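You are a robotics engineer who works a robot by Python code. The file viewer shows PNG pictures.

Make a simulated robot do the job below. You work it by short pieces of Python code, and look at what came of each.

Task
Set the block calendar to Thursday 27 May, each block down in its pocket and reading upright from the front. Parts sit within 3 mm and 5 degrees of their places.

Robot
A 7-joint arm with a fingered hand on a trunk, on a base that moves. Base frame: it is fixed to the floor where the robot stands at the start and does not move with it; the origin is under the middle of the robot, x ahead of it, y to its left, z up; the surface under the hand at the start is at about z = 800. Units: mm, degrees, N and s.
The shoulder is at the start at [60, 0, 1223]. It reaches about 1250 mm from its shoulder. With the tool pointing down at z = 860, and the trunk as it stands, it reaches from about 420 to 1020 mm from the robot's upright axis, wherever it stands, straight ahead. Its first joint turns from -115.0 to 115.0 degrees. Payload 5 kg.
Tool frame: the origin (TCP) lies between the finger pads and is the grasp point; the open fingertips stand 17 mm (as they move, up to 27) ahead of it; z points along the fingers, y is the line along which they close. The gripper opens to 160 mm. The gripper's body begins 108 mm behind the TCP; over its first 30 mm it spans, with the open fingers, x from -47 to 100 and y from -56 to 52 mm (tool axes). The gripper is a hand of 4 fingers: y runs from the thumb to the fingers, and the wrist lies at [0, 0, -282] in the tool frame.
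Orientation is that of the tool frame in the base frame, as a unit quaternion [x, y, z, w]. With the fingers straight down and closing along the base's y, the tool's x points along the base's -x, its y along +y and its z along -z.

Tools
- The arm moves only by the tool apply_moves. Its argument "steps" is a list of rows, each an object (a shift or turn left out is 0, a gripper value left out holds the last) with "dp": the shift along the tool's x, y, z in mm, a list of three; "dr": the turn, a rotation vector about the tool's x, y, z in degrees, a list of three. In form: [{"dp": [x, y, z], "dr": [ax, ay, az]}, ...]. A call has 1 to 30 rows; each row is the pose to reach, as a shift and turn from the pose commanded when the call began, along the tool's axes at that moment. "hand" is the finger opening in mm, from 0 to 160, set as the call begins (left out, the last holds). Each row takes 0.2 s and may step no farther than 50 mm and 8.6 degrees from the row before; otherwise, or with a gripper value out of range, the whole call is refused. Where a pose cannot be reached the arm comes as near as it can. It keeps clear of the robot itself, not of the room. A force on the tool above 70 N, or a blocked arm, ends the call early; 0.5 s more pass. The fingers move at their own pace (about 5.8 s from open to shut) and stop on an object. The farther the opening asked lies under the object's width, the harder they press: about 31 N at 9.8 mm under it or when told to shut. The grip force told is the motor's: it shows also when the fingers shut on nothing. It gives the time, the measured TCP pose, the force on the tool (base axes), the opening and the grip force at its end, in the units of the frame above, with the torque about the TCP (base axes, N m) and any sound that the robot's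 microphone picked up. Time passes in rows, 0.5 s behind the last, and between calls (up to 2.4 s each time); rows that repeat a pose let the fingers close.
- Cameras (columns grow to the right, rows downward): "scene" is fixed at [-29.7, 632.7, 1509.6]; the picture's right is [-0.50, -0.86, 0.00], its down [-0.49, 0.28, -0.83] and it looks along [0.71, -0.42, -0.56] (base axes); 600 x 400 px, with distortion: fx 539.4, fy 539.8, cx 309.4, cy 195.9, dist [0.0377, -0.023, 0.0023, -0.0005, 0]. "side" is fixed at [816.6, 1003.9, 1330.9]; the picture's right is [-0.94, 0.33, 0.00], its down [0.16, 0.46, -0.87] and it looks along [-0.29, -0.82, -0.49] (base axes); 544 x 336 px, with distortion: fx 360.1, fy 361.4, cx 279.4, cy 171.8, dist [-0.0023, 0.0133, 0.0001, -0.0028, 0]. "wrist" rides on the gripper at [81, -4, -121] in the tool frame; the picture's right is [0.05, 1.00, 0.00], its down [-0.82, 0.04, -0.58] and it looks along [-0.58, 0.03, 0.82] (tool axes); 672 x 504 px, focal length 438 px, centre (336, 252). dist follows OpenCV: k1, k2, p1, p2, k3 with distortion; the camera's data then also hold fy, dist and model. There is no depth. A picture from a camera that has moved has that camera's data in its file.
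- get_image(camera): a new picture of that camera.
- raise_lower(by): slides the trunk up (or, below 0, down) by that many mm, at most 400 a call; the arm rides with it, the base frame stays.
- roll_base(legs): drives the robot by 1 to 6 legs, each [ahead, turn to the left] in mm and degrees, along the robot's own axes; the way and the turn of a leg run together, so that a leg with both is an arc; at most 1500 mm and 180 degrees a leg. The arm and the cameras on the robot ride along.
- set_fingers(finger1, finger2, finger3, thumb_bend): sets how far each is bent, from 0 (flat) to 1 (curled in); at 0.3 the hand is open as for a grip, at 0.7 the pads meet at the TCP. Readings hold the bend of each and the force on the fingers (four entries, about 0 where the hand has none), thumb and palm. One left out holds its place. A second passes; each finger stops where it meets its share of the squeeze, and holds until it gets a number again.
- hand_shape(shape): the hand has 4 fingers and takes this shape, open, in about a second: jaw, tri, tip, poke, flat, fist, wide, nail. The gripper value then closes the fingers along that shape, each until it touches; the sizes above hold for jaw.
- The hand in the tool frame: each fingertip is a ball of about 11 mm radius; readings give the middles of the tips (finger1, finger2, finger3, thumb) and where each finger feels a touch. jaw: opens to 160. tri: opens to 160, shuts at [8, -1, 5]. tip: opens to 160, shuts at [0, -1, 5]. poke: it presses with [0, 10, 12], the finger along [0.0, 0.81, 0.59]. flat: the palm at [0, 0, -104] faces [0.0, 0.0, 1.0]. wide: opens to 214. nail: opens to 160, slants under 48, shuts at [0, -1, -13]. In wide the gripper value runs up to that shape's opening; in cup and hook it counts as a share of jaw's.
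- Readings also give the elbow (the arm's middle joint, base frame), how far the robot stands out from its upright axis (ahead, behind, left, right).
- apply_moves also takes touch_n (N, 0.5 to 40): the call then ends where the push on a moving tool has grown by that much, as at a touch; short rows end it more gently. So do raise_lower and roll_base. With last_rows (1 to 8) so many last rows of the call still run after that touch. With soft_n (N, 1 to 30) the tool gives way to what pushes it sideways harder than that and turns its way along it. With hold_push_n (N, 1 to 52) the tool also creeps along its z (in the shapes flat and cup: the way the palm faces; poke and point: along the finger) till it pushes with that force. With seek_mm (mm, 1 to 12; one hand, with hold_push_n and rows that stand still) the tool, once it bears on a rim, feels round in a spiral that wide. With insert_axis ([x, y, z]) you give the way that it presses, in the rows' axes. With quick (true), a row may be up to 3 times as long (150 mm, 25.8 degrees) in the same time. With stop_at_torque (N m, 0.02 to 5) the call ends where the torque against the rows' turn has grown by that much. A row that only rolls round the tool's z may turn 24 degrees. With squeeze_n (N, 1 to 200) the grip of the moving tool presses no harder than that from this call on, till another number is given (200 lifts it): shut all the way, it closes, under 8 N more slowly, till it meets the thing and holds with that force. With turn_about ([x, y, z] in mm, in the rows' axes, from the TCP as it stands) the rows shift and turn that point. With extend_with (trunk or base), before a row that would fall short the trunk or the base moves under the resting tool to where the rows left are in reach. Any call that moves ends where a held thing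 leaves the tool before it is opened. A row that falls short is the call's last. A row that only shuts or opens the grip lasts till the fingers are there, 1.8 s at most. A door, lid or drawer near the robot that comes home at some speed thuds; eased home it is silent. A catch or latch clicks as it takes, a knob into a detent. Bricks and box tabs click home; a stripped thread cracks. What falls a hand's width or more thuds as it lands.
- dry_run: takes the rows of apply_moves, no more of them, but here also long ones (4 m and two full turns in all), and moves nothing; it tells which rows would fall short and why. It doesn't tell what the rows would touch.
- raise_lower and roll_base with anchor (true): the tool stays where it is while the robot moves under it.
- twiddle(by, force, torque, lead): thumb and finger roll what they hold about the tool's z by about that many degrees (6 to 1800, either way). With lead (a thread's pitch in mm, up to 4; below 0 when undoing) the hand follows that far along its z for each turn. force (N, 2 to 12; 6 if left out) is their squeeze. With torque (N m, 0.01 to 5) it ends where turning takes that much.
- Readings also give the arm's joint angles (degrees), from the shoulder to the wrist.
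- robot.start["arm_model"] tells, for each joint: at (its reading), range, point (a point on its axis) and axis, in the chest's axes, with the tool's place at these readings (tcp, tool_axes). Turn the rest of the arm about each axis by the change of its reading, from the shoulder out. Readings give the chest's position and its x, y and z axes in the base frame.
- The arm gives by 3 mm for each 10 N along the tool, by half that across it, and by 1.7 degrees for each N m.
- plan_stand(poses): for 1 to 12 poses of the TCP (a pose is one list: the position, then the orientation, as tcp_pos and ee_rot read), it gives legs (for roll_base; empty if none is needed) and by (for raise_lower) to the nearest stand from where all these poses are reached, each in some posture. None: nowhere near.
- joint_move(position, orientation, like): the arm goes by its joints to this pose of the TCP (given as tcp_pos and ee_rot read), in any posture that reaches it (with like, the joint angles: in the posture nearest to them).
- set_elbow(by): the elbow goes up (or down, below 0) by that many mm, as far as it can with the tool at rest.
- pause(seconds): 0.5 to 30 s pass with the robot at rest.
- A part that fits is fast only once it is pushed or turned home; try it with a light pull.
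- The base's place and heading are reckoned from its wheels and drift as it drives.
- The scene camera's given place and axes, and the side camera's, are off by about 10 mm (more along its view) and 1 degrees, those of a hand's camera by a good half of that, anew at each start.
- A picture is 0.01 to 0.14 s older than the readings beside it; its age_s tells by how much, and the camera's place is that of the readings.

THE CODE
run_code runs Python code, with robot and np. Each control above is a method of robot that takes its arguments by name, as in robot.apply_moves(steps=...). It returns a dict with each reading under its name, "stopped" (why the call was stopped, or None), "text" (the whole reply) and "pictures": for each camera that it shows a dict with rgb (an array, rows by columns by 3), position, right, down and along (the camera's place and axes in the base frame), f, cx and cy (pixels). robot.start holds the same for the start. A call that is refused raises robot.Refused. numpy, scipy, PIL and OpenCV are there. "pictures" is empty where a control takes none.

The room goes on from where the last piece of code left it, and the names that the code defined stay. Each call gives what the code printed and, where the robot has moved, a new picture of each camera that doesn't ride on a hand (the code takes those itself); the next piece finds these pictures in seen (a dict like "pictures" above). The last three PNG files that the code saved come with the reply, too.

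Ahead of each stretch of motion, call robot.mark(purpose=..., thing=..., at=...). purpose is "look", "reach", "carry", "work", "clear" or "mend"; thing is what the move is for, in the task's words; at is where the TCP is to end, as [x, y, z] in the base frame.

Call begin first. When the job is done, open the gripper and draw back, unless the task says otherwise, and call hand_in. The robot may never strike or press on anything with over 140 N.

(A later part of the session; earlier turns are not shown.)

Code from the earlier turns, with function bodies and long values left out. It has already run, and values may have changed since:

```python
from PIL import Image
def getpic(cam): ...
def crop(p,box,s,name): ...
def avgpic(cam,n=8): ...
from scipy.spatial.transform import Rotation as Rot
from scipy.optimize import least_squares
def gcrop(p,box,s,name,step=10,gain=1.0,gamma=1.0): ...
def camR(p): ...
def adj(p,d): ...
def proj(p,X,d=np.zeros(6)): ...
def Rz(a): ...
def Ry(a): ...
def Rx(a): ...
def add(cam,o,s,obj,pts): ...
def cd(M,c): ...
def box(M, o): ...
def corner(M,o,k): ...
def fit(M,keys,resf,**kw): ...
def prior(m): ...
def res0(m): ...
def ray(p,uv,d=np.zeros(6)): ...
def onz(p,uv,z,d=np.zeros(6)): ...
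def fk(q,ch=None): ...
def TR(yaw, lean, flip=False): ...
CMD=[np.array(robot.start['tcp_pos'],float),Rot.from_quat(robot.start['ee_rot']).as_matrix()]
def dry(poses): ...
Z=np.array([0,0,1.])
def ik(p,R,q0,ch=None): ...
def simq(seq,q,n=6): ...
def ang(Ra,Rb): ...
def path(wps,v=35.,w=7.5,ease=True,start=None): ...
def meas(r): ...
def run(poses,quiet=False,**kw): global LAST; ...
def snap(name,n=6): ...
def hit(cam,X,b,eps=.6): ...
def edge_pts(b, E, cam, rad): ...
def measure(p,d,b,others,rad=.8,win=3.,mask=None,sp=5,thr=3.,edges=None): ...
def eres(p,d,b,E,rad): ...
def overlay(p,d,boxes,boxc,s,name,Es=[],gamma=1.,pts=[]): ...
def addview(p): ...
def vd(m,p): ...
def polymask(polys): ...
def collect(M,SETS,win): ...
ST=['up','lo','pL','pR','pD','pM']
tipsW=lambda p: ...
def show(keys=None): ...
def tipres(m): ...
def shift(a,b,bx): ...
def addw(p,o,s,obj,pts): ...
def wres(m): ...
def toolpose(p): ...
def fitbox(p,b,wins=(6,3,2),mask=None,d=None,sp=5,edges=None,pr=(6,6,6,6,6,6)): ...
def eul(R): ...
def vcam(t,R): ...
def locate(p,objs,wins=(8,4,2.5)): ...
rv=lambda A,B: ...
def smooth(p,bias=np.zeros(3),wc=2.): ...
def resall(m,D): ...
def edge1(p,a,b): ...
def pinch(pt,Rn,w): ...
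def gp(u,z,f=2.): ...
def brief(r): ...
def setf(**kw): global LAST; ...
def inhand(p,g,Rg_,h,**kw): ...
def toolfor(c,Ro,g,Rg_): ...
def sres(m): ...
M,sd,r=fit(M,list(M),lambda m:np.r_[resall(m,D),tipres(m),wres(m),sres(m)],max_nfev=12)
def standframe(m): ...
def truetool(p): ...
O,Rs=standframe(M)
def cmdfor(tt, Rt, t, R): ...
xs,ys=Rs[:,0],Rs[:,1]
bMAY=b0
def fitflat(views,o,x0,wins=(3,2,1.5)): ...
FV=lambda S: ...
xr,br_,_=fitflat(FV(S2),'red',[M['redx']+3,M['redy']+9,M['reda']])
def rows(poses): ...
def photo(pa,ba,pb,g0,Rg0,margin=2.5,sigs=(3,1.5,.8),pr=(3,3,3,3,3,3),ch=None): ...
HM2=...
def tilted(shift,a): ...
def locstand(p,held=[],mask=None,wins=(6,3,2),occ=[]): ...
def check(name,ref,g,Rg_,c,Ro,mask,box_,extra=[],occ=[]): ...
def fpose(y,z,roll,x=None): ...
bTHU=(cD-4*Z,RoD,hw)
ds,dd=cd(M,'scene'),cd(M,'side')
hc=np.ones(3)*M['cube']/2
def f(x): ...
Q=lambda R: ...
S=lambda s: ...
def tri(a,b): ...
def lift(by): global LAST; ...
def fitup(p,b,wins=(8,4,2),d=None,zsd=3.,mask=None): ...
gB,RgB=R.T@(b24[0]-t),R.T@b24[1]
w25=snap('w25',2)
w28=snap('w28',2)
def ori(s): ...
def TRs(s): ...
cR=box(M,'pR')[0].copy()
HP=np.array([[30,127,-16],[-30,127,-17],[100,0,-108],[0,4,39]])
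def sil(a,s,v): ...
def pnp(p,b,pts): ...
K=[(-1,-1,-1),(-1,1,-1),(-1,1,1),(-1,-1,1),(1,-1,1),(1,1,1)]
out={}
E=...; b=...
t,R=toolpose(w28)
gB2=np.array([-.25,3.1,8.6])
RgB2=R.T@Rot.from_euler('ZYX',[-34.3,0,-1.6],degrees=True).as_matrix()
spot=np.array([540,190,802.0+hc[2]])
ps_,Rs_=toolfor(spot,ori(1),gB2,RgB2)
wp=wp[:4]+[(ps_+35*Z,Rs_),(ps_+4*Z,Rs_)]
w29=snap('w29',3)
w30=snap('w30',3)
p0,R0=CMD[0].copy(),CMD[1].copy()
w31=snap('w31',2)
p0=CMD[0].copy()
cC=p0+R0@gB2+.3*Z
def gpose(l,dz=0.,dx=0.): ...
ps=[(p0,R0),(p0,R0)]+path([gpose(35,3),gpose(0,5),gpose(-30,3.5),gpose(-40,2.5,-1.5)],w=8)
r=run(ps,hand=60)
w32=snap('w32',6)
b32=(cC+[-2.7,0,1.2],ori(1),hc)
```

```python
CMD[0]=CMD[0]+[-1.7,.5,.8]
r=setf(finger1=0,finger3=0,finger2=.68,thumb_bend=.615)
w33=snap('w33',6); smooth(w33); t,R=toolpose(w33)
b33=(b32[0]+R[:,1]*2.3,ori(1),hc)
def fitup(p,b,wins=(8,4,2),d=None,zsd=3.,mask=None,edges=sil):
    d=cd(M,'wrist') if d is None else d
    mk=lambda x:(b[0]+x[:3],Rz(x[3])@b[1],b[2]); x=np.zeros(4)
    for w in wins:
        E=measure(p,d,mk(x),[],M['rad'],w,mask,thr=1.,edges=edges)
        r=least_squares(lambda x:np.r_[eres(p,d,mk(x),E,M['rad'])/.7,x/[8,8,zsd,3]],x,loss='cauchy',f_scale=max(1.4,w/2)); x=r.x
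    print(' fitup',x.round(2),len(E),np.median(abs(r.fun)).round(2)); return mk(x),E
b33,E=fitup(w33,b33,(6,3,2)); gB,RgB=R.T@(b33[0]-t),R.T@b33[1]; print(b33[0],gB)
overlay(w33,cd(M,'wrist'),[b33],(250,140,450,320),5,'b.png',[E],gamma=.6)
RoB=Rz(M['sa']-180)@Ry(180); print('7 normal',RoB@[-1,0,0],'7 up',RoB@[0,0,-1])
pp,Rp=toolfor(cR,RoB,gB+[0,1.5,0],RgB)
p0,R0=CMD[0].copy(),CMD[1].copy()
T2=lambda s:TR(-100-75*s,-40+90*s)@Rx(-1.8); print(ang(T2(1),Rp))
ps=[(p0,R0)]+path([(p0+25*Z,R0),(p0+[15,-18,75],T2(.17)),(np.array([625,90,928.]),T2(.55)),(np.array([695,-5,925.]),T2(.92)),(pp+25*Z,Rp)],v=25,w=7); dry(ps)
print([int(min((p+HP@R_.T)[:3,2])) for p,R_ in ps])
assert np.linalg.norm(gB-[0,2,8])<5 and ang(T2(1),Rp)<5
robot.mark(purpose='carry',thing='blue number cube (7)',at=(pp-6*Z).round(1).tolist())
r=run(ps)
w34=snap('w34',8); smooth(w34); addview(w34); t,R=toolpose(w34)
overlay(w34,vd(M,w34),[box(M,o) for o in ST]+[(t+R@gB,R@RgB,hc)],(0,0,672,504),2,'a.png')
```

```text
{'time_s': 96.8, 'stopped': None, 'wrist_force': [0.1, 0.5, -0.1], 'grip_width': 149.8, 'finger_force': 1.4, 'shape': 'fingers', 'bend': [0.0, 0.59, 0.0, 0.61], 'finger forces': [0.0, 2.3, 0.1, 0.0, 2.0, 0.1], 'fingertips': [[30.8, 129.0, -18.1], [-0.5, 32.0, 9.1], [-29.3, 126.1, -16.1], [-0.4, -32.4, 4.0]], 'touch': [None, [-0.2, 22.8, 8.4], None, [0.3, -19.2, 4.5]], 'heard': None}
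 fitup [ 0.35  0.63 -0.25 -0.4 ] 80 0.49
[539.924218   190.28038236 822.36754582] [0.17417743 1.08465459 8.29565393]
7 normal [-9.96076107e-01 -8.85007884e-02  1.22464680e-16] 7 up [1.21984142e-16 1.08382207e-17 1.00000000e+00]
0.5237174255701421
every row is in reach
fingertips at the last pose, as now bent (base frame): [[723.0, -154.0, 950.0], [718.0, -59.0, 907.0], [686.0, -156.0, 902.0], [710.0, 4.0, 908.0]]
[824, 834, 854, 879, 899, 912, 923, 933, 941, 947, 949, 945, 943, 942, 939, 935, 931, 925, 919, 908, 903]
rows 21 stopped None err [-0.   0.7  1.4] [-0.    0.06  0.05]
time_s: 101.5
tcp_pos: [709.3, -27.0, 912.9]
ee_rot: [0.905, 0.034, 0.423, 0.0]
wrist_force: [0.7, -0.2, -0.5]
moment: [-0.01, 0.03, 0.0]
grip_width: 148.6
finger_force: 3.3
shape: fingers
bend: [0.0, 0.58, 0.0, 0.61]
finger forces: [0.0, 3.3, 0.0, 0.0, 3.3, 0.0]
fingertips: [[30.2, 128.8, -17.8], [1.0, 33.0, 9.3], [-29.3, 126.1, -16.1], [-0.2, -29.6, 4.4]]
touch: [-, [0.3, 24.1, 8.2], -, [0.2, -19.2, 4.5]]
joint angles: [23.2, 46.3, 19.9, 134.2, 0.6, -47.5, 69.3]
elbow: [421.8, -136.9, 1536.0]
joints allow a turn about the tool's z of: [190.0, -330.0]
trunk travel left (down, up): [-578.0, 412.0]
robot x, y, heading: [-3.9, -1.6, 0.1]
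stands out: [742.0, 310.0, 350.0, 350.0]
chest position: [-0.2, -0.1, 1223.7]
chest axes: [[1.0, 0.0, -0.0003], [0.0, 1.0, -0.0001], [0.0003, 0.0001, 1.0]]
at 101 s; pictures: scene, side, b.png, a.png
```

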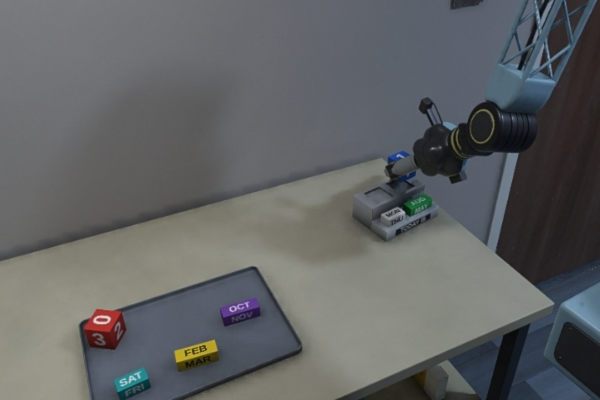

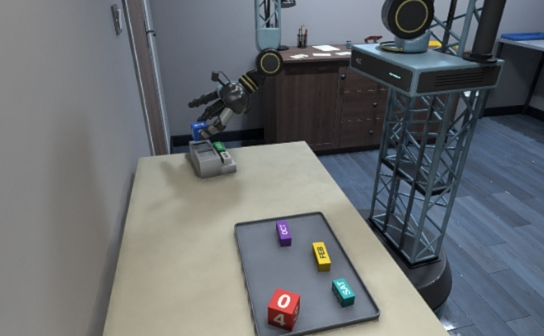

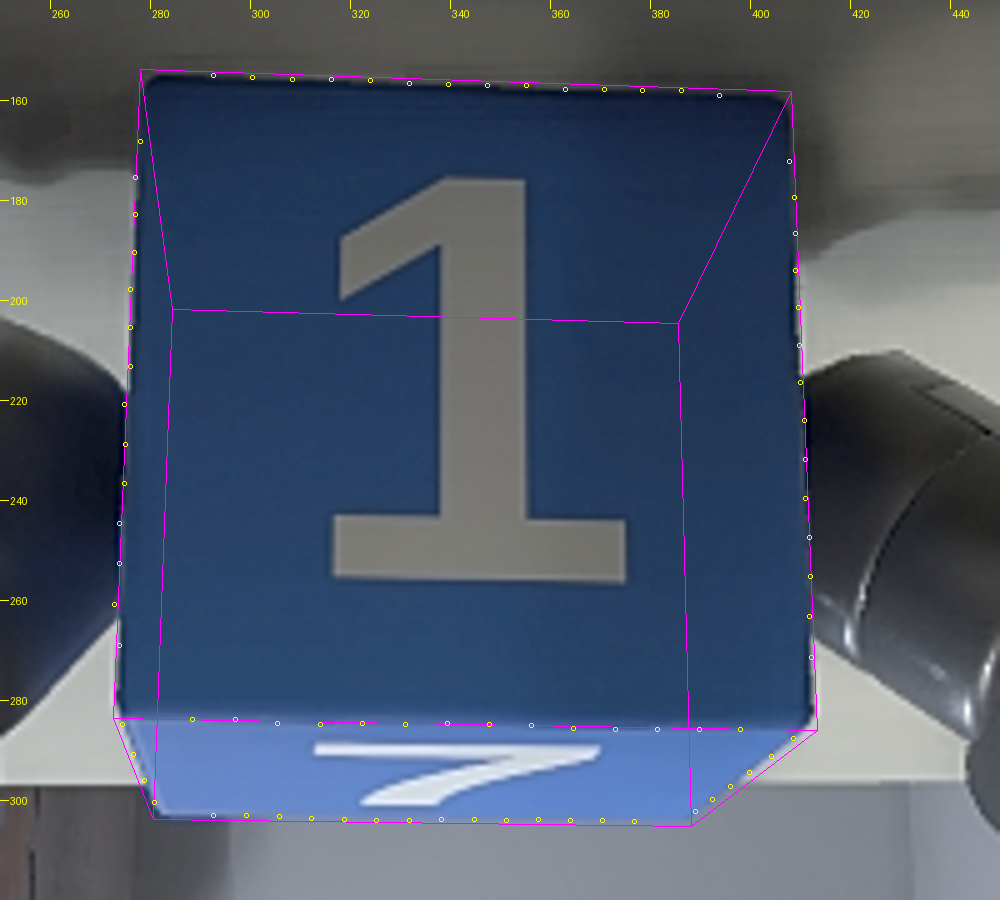

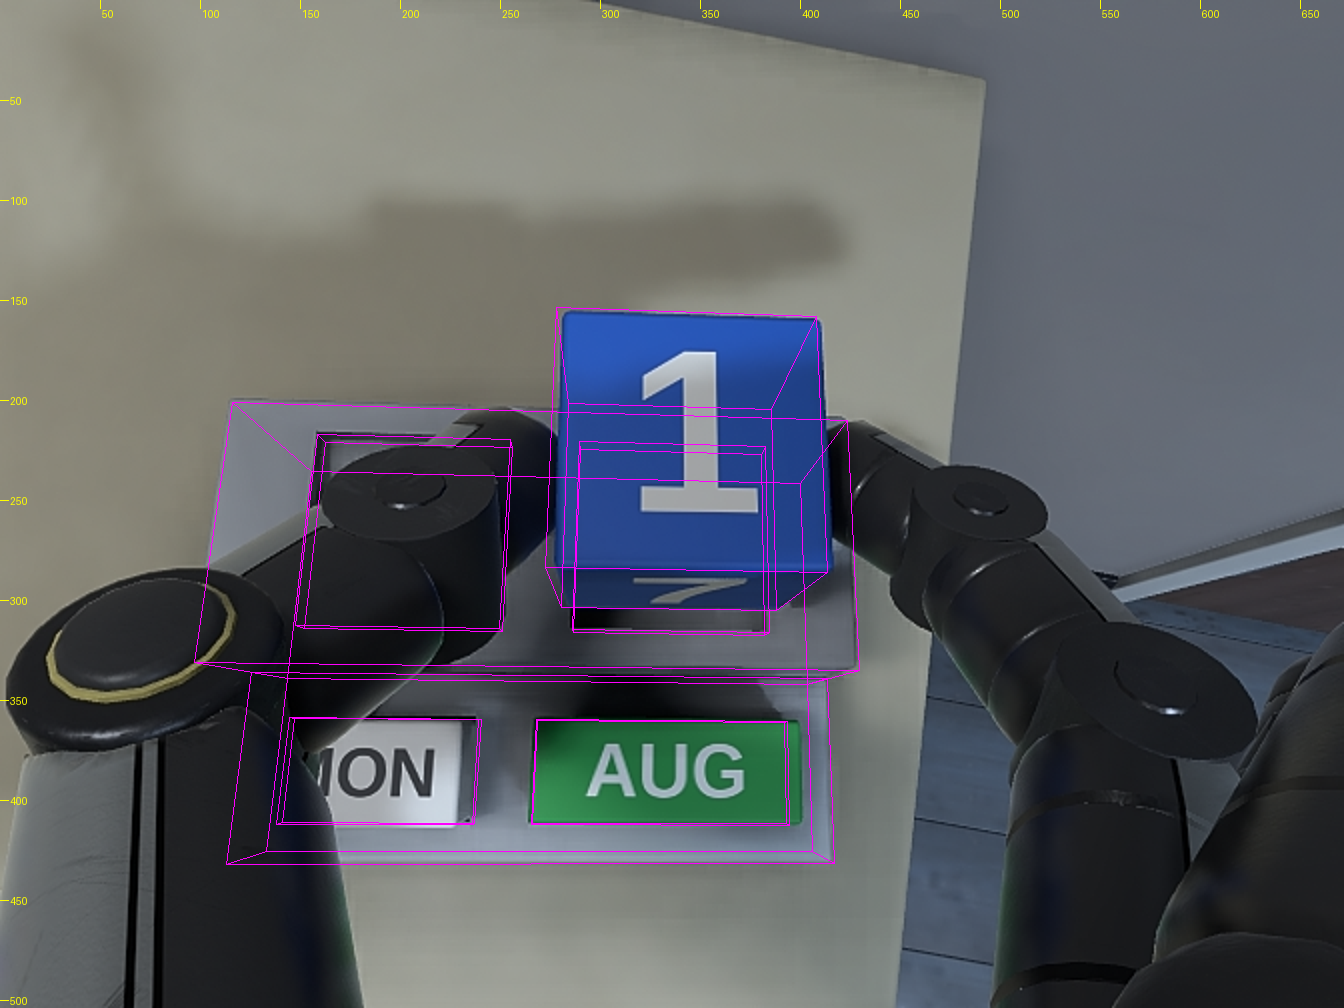

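```python
def check2(p,g,Rg_,c,Ro,mask,box_,extra,occ,wins=(5,2.5,2)):
    g,Rg_,b,E=inhand(p,g,Rg_,hc,wins=wins,edges=sil,pr=(3,3,3,2,2,2))
    Es=locstand(p,[b]+extra,mask,wins=(4,2.5,2),occ=occ)
    t,R=truetool(p); print('in hand',g.round(2),'true-cmd',(t-CMD[0]).round(2),rv(R,CMD[1]))
    print('block vs target',(Rs.T@(t+R@g-c)).round(2),rv(Rs.T@R@Rg_,Rs.T@Ro))
    overlay(p,vd(M,p),[box(M,o) for o in ST]+[(t+R@g,R@Rg_,hc)],box_,1340/(box_[2]-box_[0]),'a.png',Es+[E],gamma=.5)
    gcrop(p,box_,1340/(box_[2]-box_[0]),'b.png',gamma=.5,step=20)
    return g,Rg_,t,R
gB,RgB,t,R=check2(w34,gB+[0,1.3,0],RgB,cR,RoB,HM2,(200,130,480,360),[bMAY,bTHU],['pM','pD'])
pp,Rp=cmdfor(*toolfor(cR,RoB,gB,RgB),t,R)
assert np.linalg.norm((pp-CMD[0])[:2])<4 and ang(Rp,CMD[1])<4
r=run(path([(pp+3*Z,Rp)],v=12),quiet=True); brief(r)
w35=snap('w35',8); smooth(w35); addview(w35)
gB,RgB,t,R=check2(w35,gB,RgB,cR,RoB,HM2,(200,130,480,360),[bMAY,bTHU],['pM','pD'],wins=(2,2))
```

```text
fit n 77 med 0.28 sd [0.06 0.08 0.15 0.25 0.11 0.14]
 stand fit 83 0.24 [ 0.39  0.31 -0.16 -0.03  0.02 -0.1 ]
in hand [0.18 2.02 8.26] true-cmd [0.08 0.1  0.69] [ 0.06 -0.02  0.28]
block vs target [ 0.1   0.69 25.7 ] [ 0.61 -0.38  0.76]
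rows 4 stopped None err [ 1.3 -1.1 -0.5] [-0.    0.12 -0.01]
{'time_s': 102.7, 'stopped': None, 'wrist_force': [-0.9, 0.7, -0.1], 'grip_width': 148.6, 'finger_force': 2.9, 'shape': 'fingers', 'bend': [0.0, 0.58, 0.0, 0.61], 'finger forces': [0.0, 3.2, 0.1, 0.2, 3.3, 0.0], 'fingertips': [[30.2, 128.8, -17.8], [1.0, 33.0, 9.3], [-29.3, 126.1, -16.1], [-0.2, -29.6, 4.4]], 'touch': [None, [0.3, 24.5, 7.8], None, [0.3, -19.1, 4.5]], 'heard': None}
 fit n 76 med 0.45 sd [0.06 0.07 0.15 0.24 0.13 0.14]
 stand fit 97 0.26 [ 0.13  0.38 -0.59 -0.03  0.01 -0.23]
in hand [0.15 2.01 8.35] true-cmd [ 0.04 -0.4   0.25] [-0.24  0.18  0.1 ]
block vs target [-0.07 -0.53  2.47] [-0.33  0.23 -0.15]
at 103 s; pictures: scene, side, a.png, b.png
```

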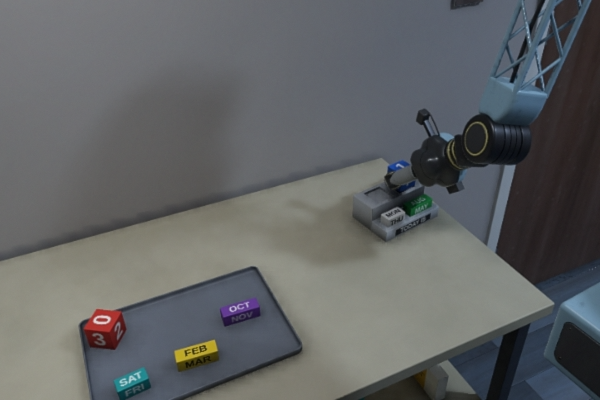

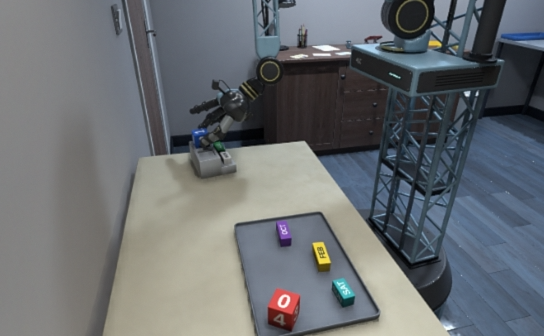

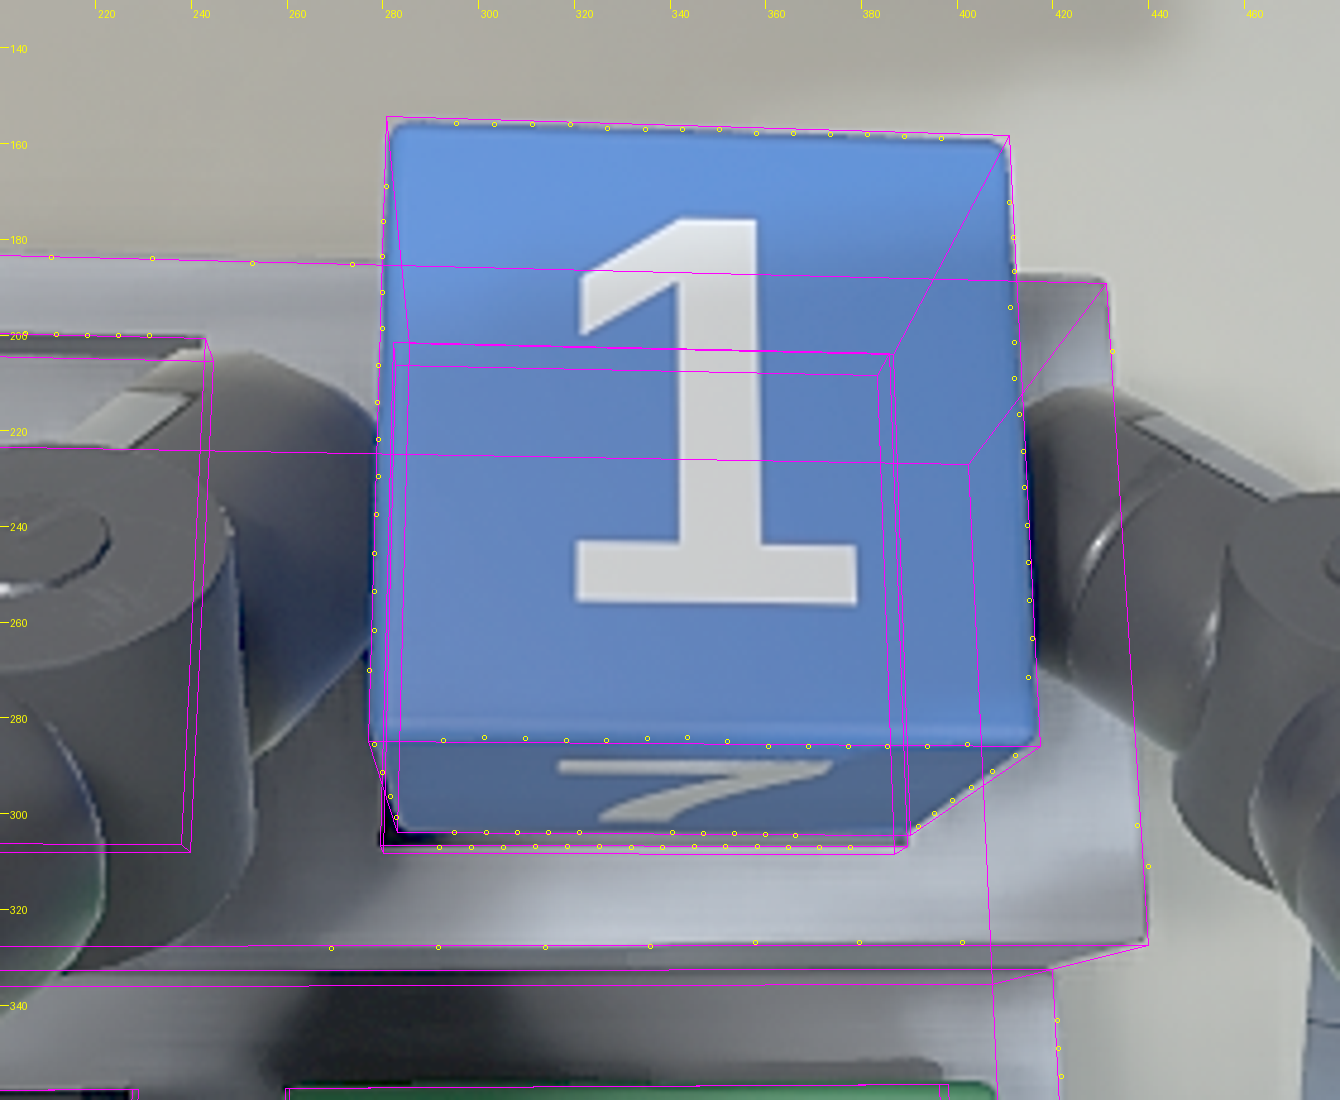

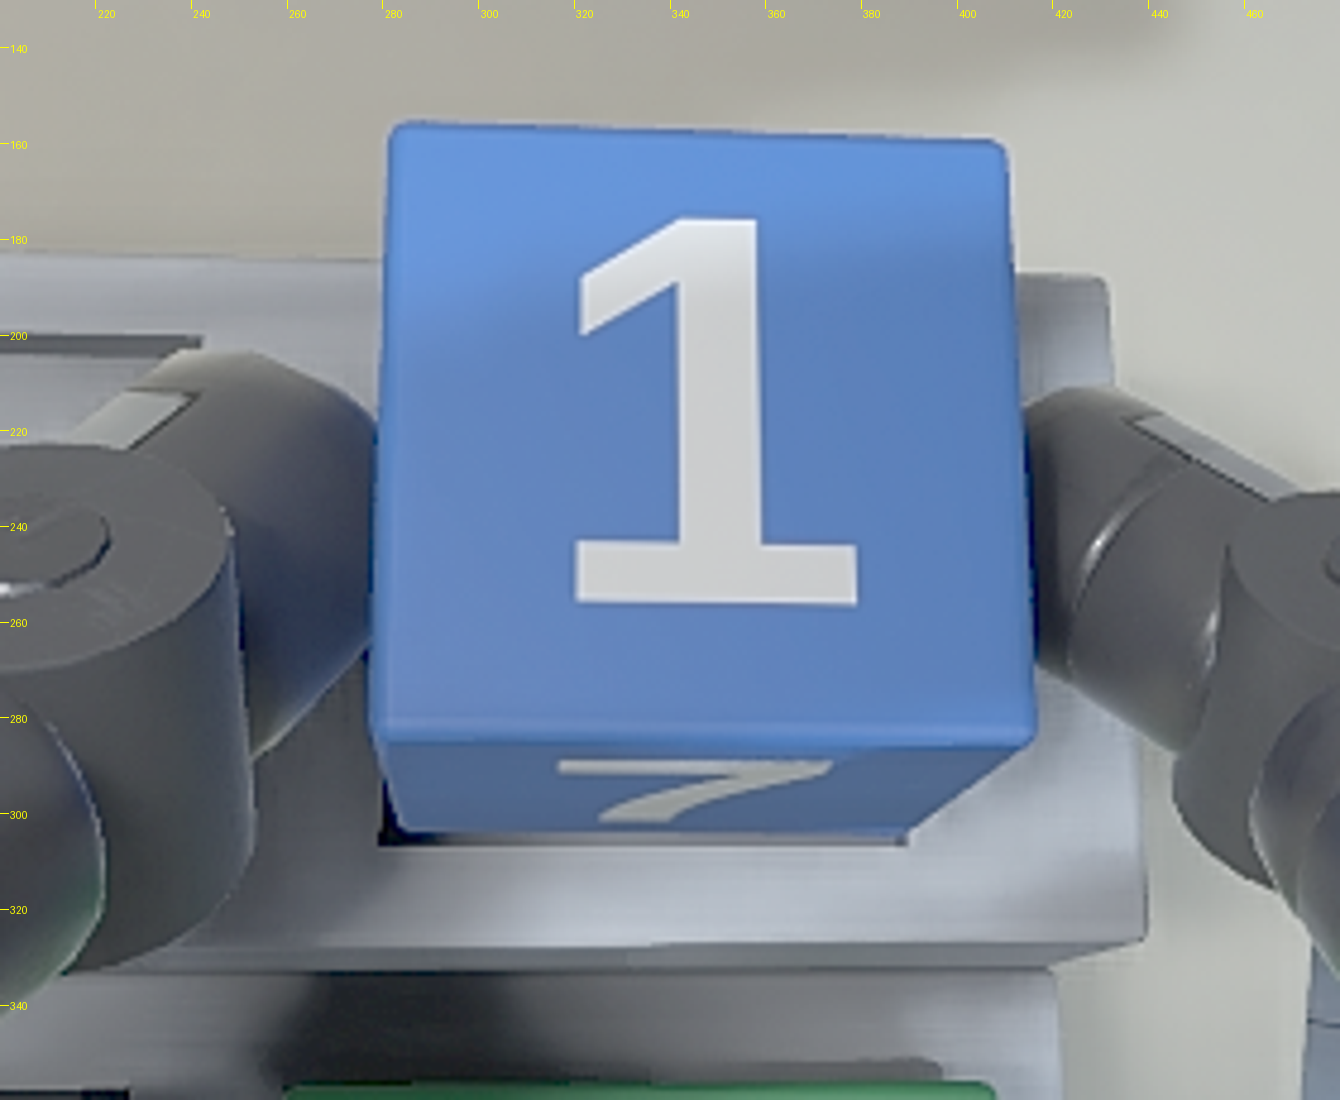

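```python
p0,R0=CMD[0]+.55*ys+.1*xs,CMD[1].copy()
r=run([(p0-d*Z,R0) for d in (.5,3,6,8)],quiet=True); brief(r)
w36=snap('w36',8); smooth(w36); addview(w36); print(shift(w35,w36,(290,165,405,280)))
gB,RgB,t,R=check2(w36,gB,RgB,cR,RoB,HM2,(200,130,480,360),[bMAY,bTHU],['pM','pD','pR'],wins=(3,2))
```

```text
rows 4 stopped None err [-0.   0.9  0.4] [-0.    0.12 -0.01]
{'time_s': 103.7, 'stopped': None, 'wrist_force': [-0.2, -0.4, 0.2], 'grip_width': 148.3, 'finger_force': 3.3, 'shape': 'fingers', 'bend': [0.0, 0.58, 0.0, 0.61], 'finger forces': [0.1, 3.5, 0.1, 0.1, 3.2, 0.0], 'fingertips': [[30.2, 128.8, -17.8], [1.0, 33.0, 9.3], [-29.3, 126.1, -16.1], [-0.2, -29.6, 4.4]], 'touch': [None, [-0.3, 24.0, 8.8], None, [-0.7, -19.9, 4.9]], 'heard': None}
(0.996, array([0.41, 0.76], dtype=float32))
 fit n 76 med 0.27 sd [0.06 0.14 0.16 0.42 0.11 0.14]
 stand fit 99 0.26 [-0.02  0.49 -0.59 -0.05  0.   -0.21]
in hand [0.32 2.06 8.02] true-cmd [-0.46  0.16  0.88] [-0.18  0.1   0.08]
block vs target [-0.55  0.59 -4.54] [-0.04 -0.42 -0.13]
at 104 s; pictures: scene, side, a.png, b.png
```

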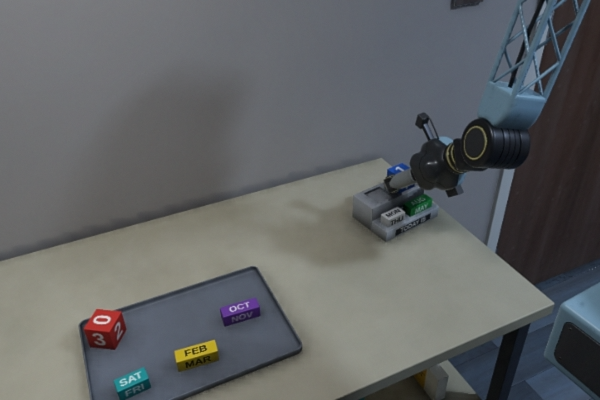

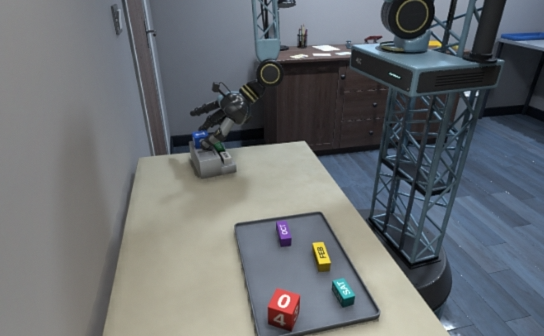

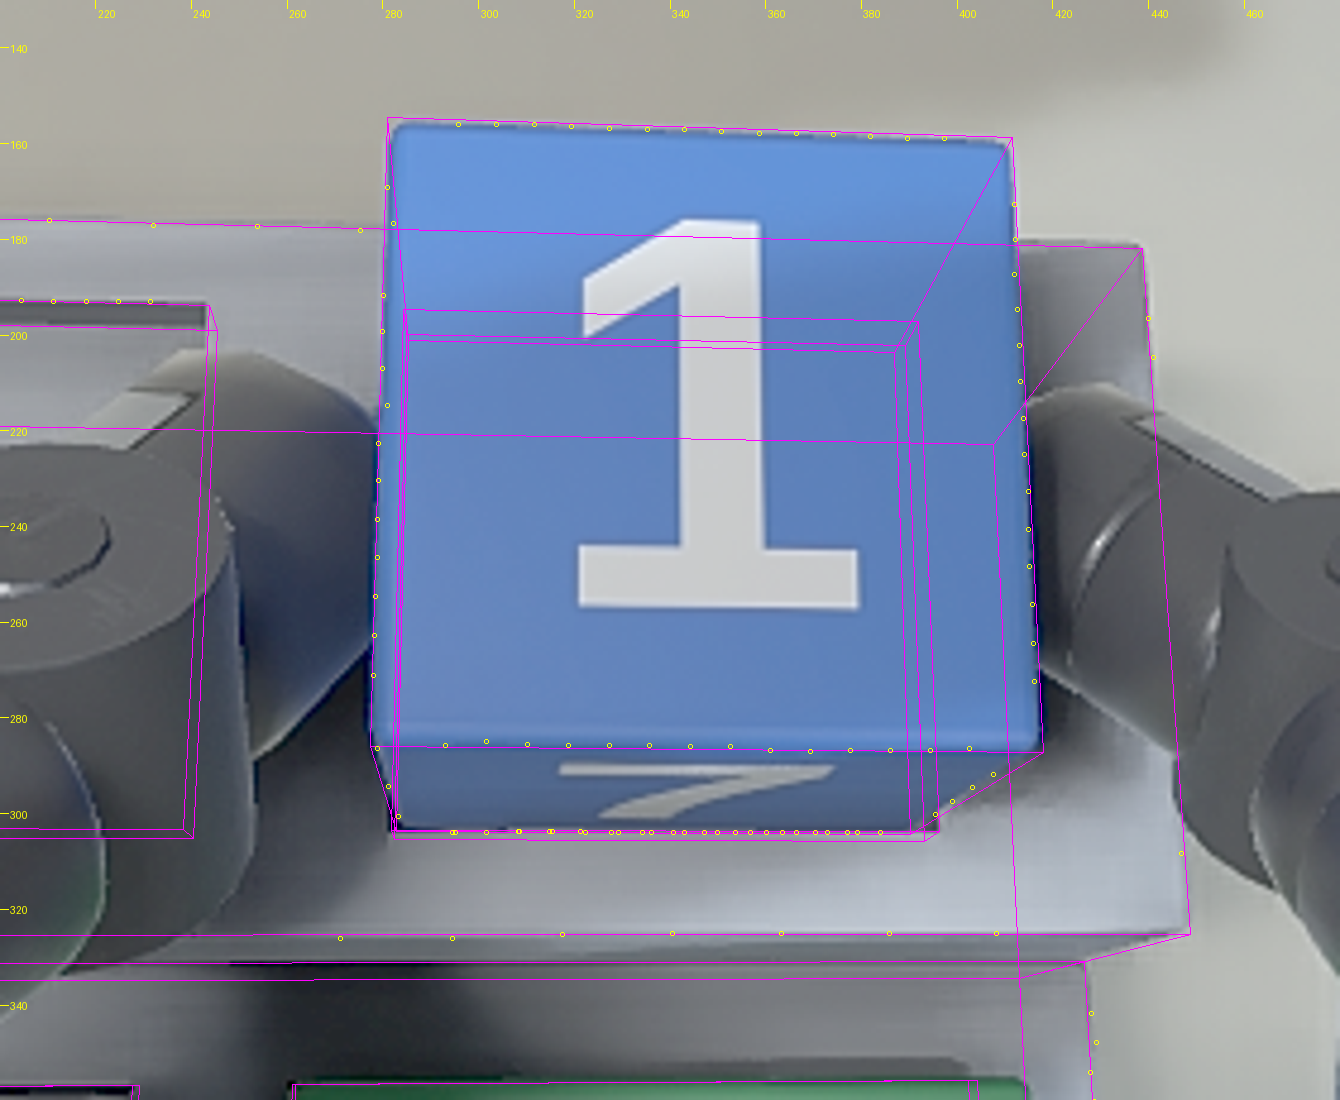

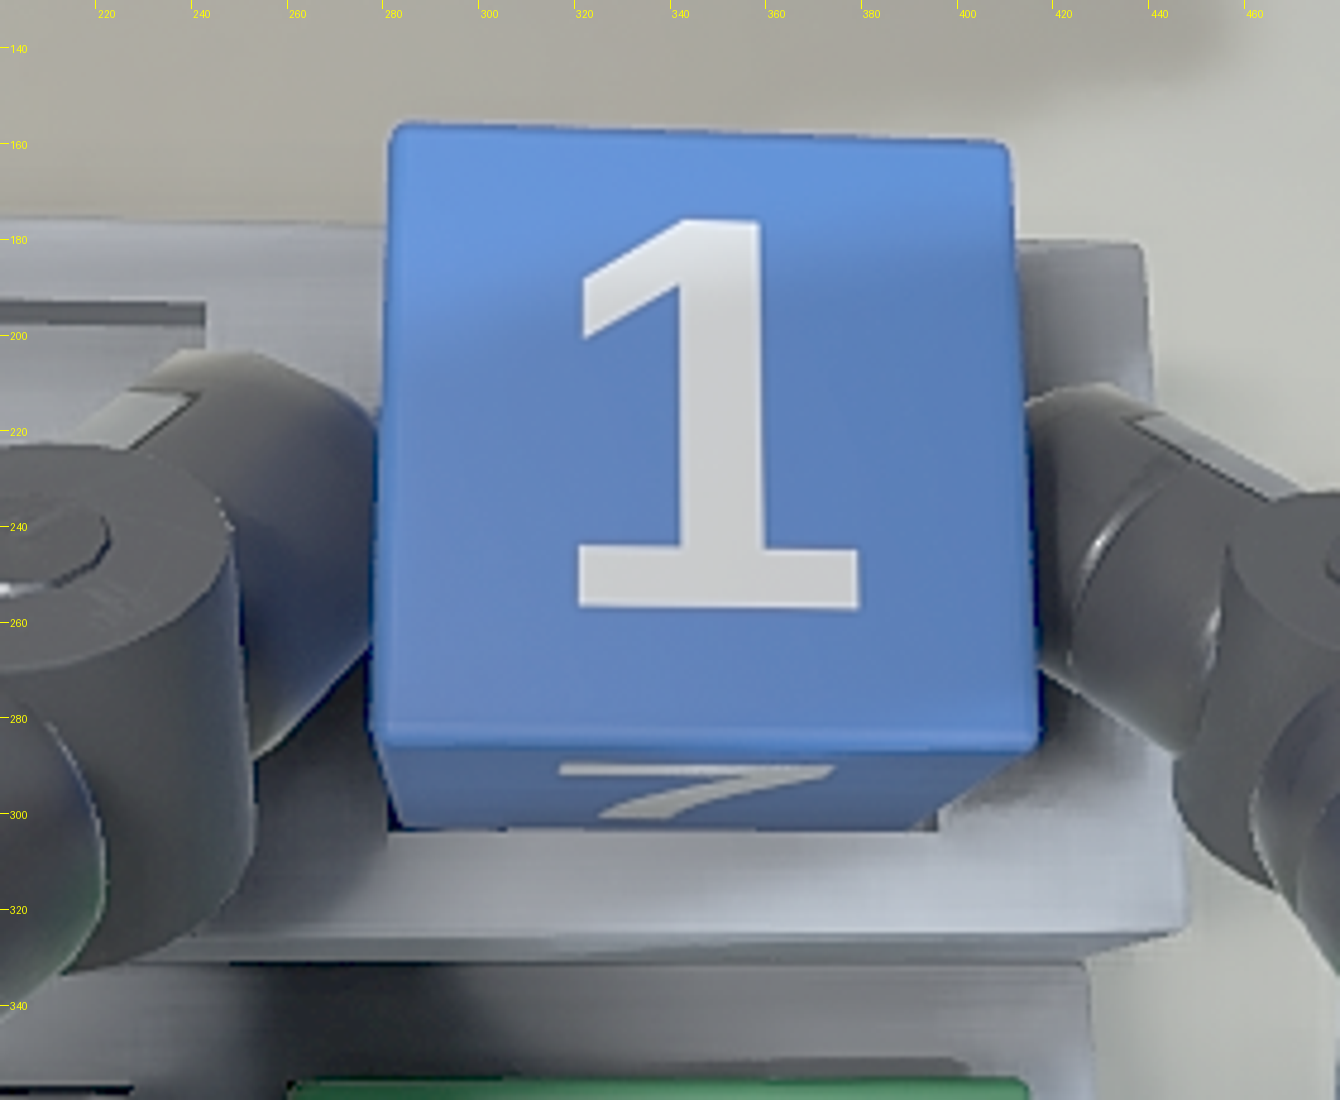

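```python
b7=(cR-5*Z,RoB,hc)
p0,R0=CMD[0].copy(),CMD[1].copy()
S4={c:avgpic(c) for c in ['scene','side']}
xr,br_,_=fitflat(FV(S4),'red',xr)
pr_,Rr_=pinch(br_[0]+5*Z-1.2*br_[1][:,0],TR(xr[2]-90,15),44)
out_=p0-R0[:,2]*25+42*Z
robot.mark(purpose='clear',thing='blue number cube (7)',at=out_.round(1).tolist())
r=run([(p0,R0),(p0,R0),(p0+R0[:,1]*1.5,R0)]+path([(out_+R0[:,1]*3,R0)],v=22,start=(p0+R0[:,1]*2.5,R0)),hand=64,quiet=True); brief(r)
w37=snap('w37',6); smooth(w37); addview(w37)
T3=lambda s:TR(-175+(xr[2]-90+175)*s,50-35*s)@Rx(-1.8)
ps=path([(np.array([675,100,960.]),T3(.22)),(np.array([660,330,950.]),T3(.6)),(np.array([665,545,925.]),T3(.95)),(pr_+55*Z,Rr_)],v=38,w=8); dry(ps)
robot.mark(purpose='reach',thing='red number cube (2)',at=pr_.round(1).tolist())
r=run(ps,hand=58)
w38=snap('w38',6); smooth(w38)
overlay(w38,cd(M,'wrist'),[br_],(0,0,672,504),2,'a.png')
locstand(w37,[b7,bMAY,bTHU],None,wins=(4,2.5,2),occ=['pM','pD','pR'])
overlay(w37,vd(M,w37),[b7],(100,60,500,380),3,'b.png',gamma=.7)
```

```text
red [667.91 611.09  50.7 ] 65 0.24
rows 8 stopped None err [-0.5 -0.6 -1.1] [-0.    0.12 -0.01]
{'time_s': 106.9, 'stopped': None, 'wrist_force': [0.9, 0.0, 0.0], 'grip_width': 63.5, 'finger_force': 0.2, 'shape': 'tip', 'bend': [0.0, 0.54, 0.01, 0.54], 'finger forces': [0.0, 0.1, 0.1, 0.0, 0.0, 0.0], 'fingertips': [[29.8, 124.5, -14.9], [0.1, 43.4, 6.3], [-30.0, 124.0, -14.8], [-0.2, -44.6, 4.0]], 'touch': None, 'heard': None}
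every row is in reach
fingertips at the last pose, as now bent (base frame): [[728.0, 722.0, 917.0], [694.0, 644.0, 886.0], [773.0, 685.0, 901.0], [639.0, 577.0, 885.0]]
rows 21 stopped None err [-0.7 -0.3 -0.8] [-0.22  0.23  0.07]
time_s: 111.6
tcp_pos: [668.4, 610.0, 890.0]
ee_rot: [0.335, 0.933, 0.056, -0.119]
wrist_force: [-1.4, -0.4, -0.3]
moment: [0.03, 0.0, 0.0]
grip_width: 56.9
finger_force: 0.0
shape: tip
bend: [0.02, 0.56, 0.01, 0.56]
finger forces: [0.1, 0.1, 0.0, 0.0, 0.1, 0.0]
fingertips: [[30.6, 123.1, -14.5], [-0.8, 38.5, 6.5], [-30.0, 124.0, -14.8], [-0.1, -42.2, 4.2]]
joint angles: [-15.6, 76.8, 56.6, 62.4, -45.5, 63.0, 11.4]
elbow: [523.7, 165.6, 1314.9]
joints allow a turn about the tool's z of: [200.0, -190.0]
trunk travel left (down, up): [-578.0, 412.0]
robot x, y, heading: [-3.9, -1.6, 0.1]
stands out: [790.0, 310.0, 739.0, 350.0]
chest position: [-0.4, -0.1, 1223.7]
chest axes: [[1.0, -0.0001, -0.0001], [0.0001, 1.0, -0.0001], [0.0001, 0.0001, 1.0]]
 stand fit 125 0.25 [ 0.34  1.19 -0.07 -0.04  0.01 -0.04]
at 112 s; pictures: scene, side, a.png, b.png
```

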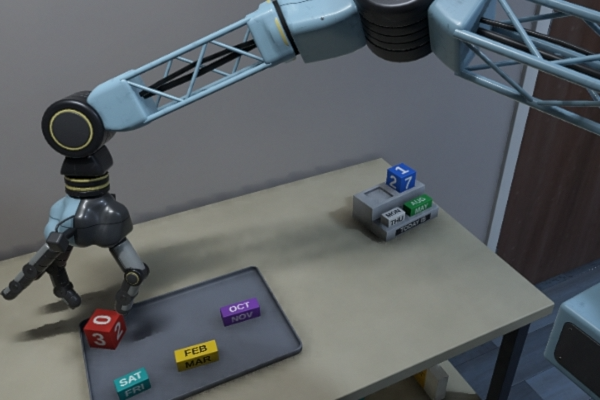

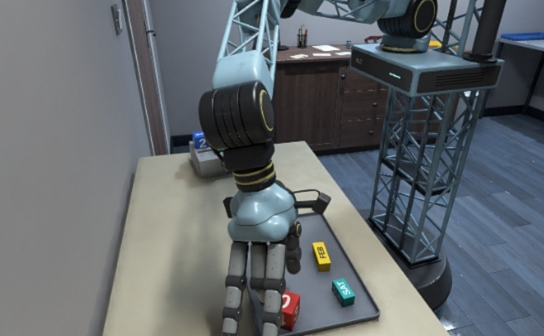

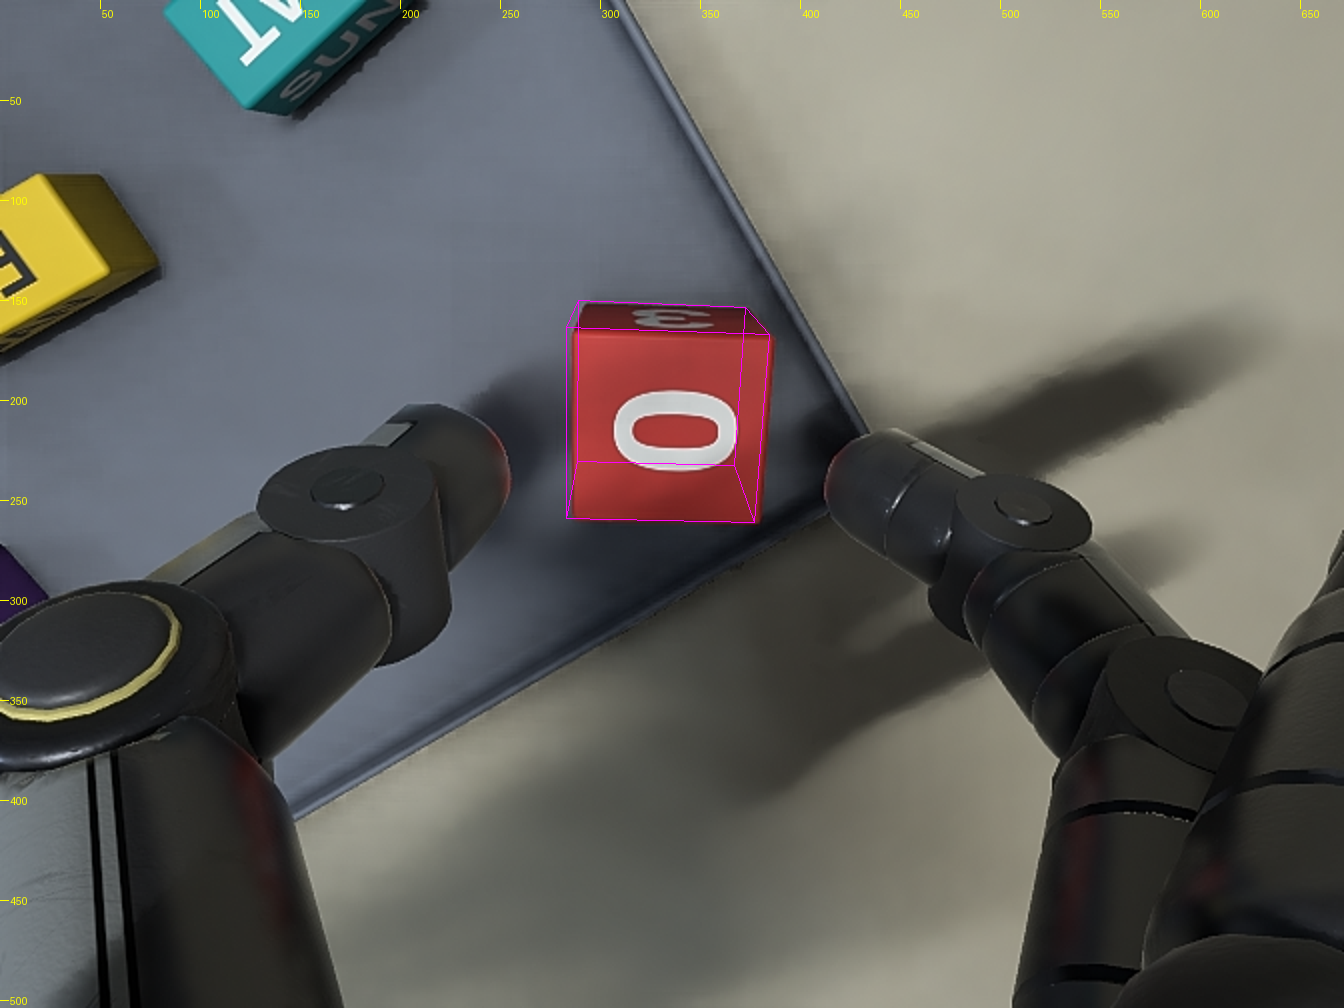

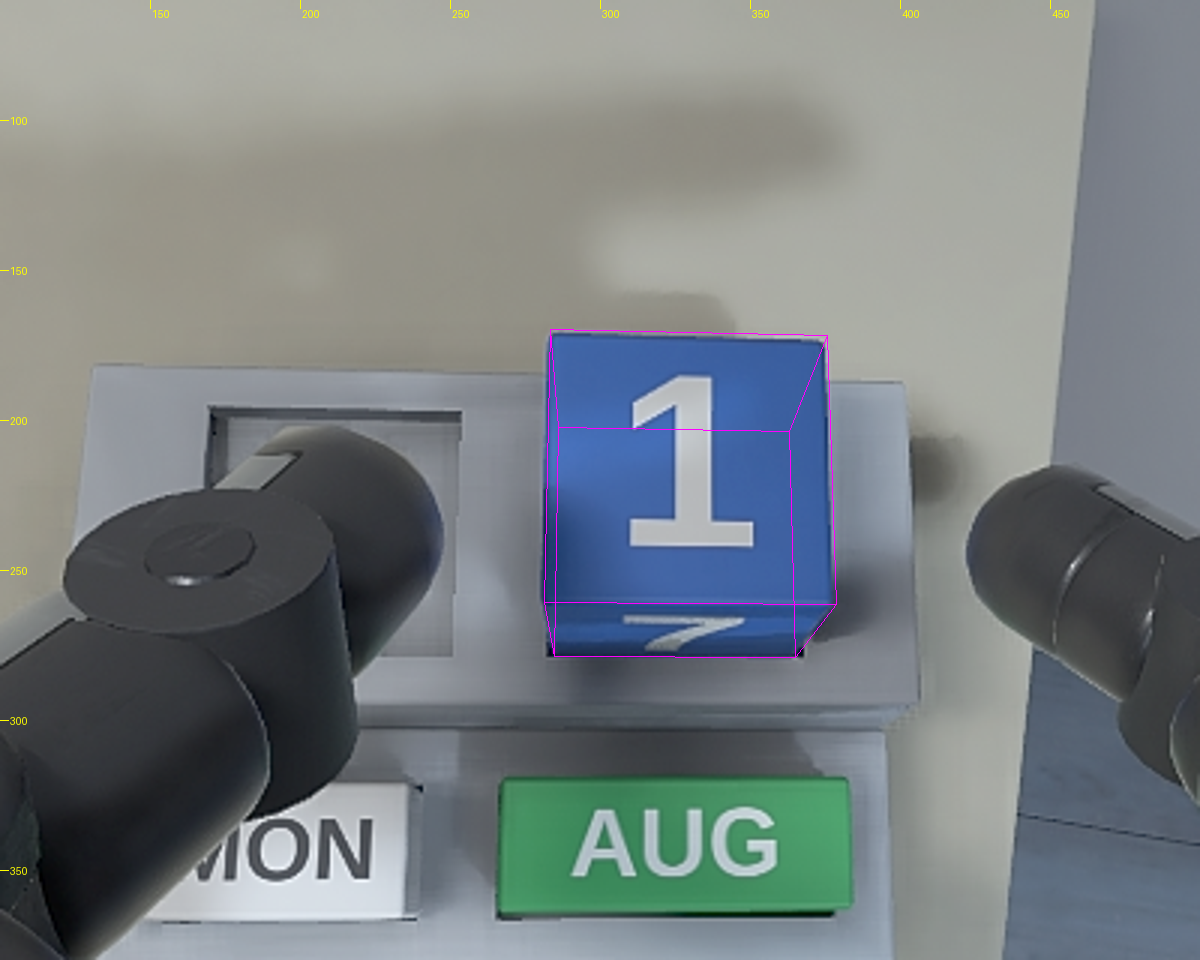

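```python
br_,E=fitup(w38,br_,(5,3,2),zsd=.7); yr=eul(br_[1])[0]; print(br_[0],yr)
pr_,Rr_=pinch(br_[0]+5*Z-1.2*br_[1][:,0],TR(yr-90,15),44)
r=run(path([(pr_,Rr_)],v=22),quiet=True); brief(r)
assert max(r['finger forces'])<1
r=setf(finger1=0,finger3=0,finger2=.68,thumb_bend=.615)
w39=snap('w39',6); smooth(w39); t,R=toolpose(w39)
b39,E=fitup(w39,(br_[0]+R[:,1]*1.7,br_[1],hc),(6,3,2),zsd=1.); gR,RgR=R.T@(b39[0]-t),R.T@b39[1]; print(b39[0],gR)
overlay(w39,cd(M,'wrist'),[b39],(140,110,540,360),3.3,'a.png',[E],gamma=.6)
```

```text
fitup [ 1.21  0.69 -0.65 -0.02] 69 0.43
[669.11378246 611.77379708 824.9061521 ] 50.68
rows 5 stopped None err [-1.9  0.6 -0.8] [-0.15  0.09  0.08]
{'time_s': 112.9, 'stopped': None, 'wrist_force': [-0.5, -0.6, -0.6], 'grip_width': 56.9, 'finger_force': 0.0, 'shape': 'tip', 'bend': [0.02, 0.56, 0.01, 0.56], 'finger forces': [0.0, 0.0, 0.1, 0.0, 0.0, 0.0], 'fingertips': [[30.6, 123.1, -14.5], [-0.8, 38.5, 6.5], [-30.0, 124.0, -14.8], [-0.1, -42.2, 4.2]], 'touch': None, 'heard': None}
{'time_s': 114.2, 'stopped': None, 'wrist_force': [0.1, -0.5, 0.3], 'grip_width': 143.2, 'finger_force': 2.4, 'shape': 'fingers', 'bend': [0.02, 0.58, 0.0, 0.61], 'finger forces': [0.1, 1.9, 0.1, 0.1, 1.7, 0.1], 'fingertips': [[29.8, 123.4, -12.7], [0.2, 33.0, 8.7], [-30.4, 125.6, -15.7], [0.0, -30.7, 4.2]], 'touch': [None, [-0.2, 23.3, 9.1], None, [0.4, -20.8, 4.8]], 'heard': None}
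 fitup [-0.1   0.68  1.92  0.42] 81 0.4
[670.09732379 613.75981125 826.87348493] [-0.94800403  1.67666105  8.3972852 ]
at 114 s; pictures: scene, side, a.png
```

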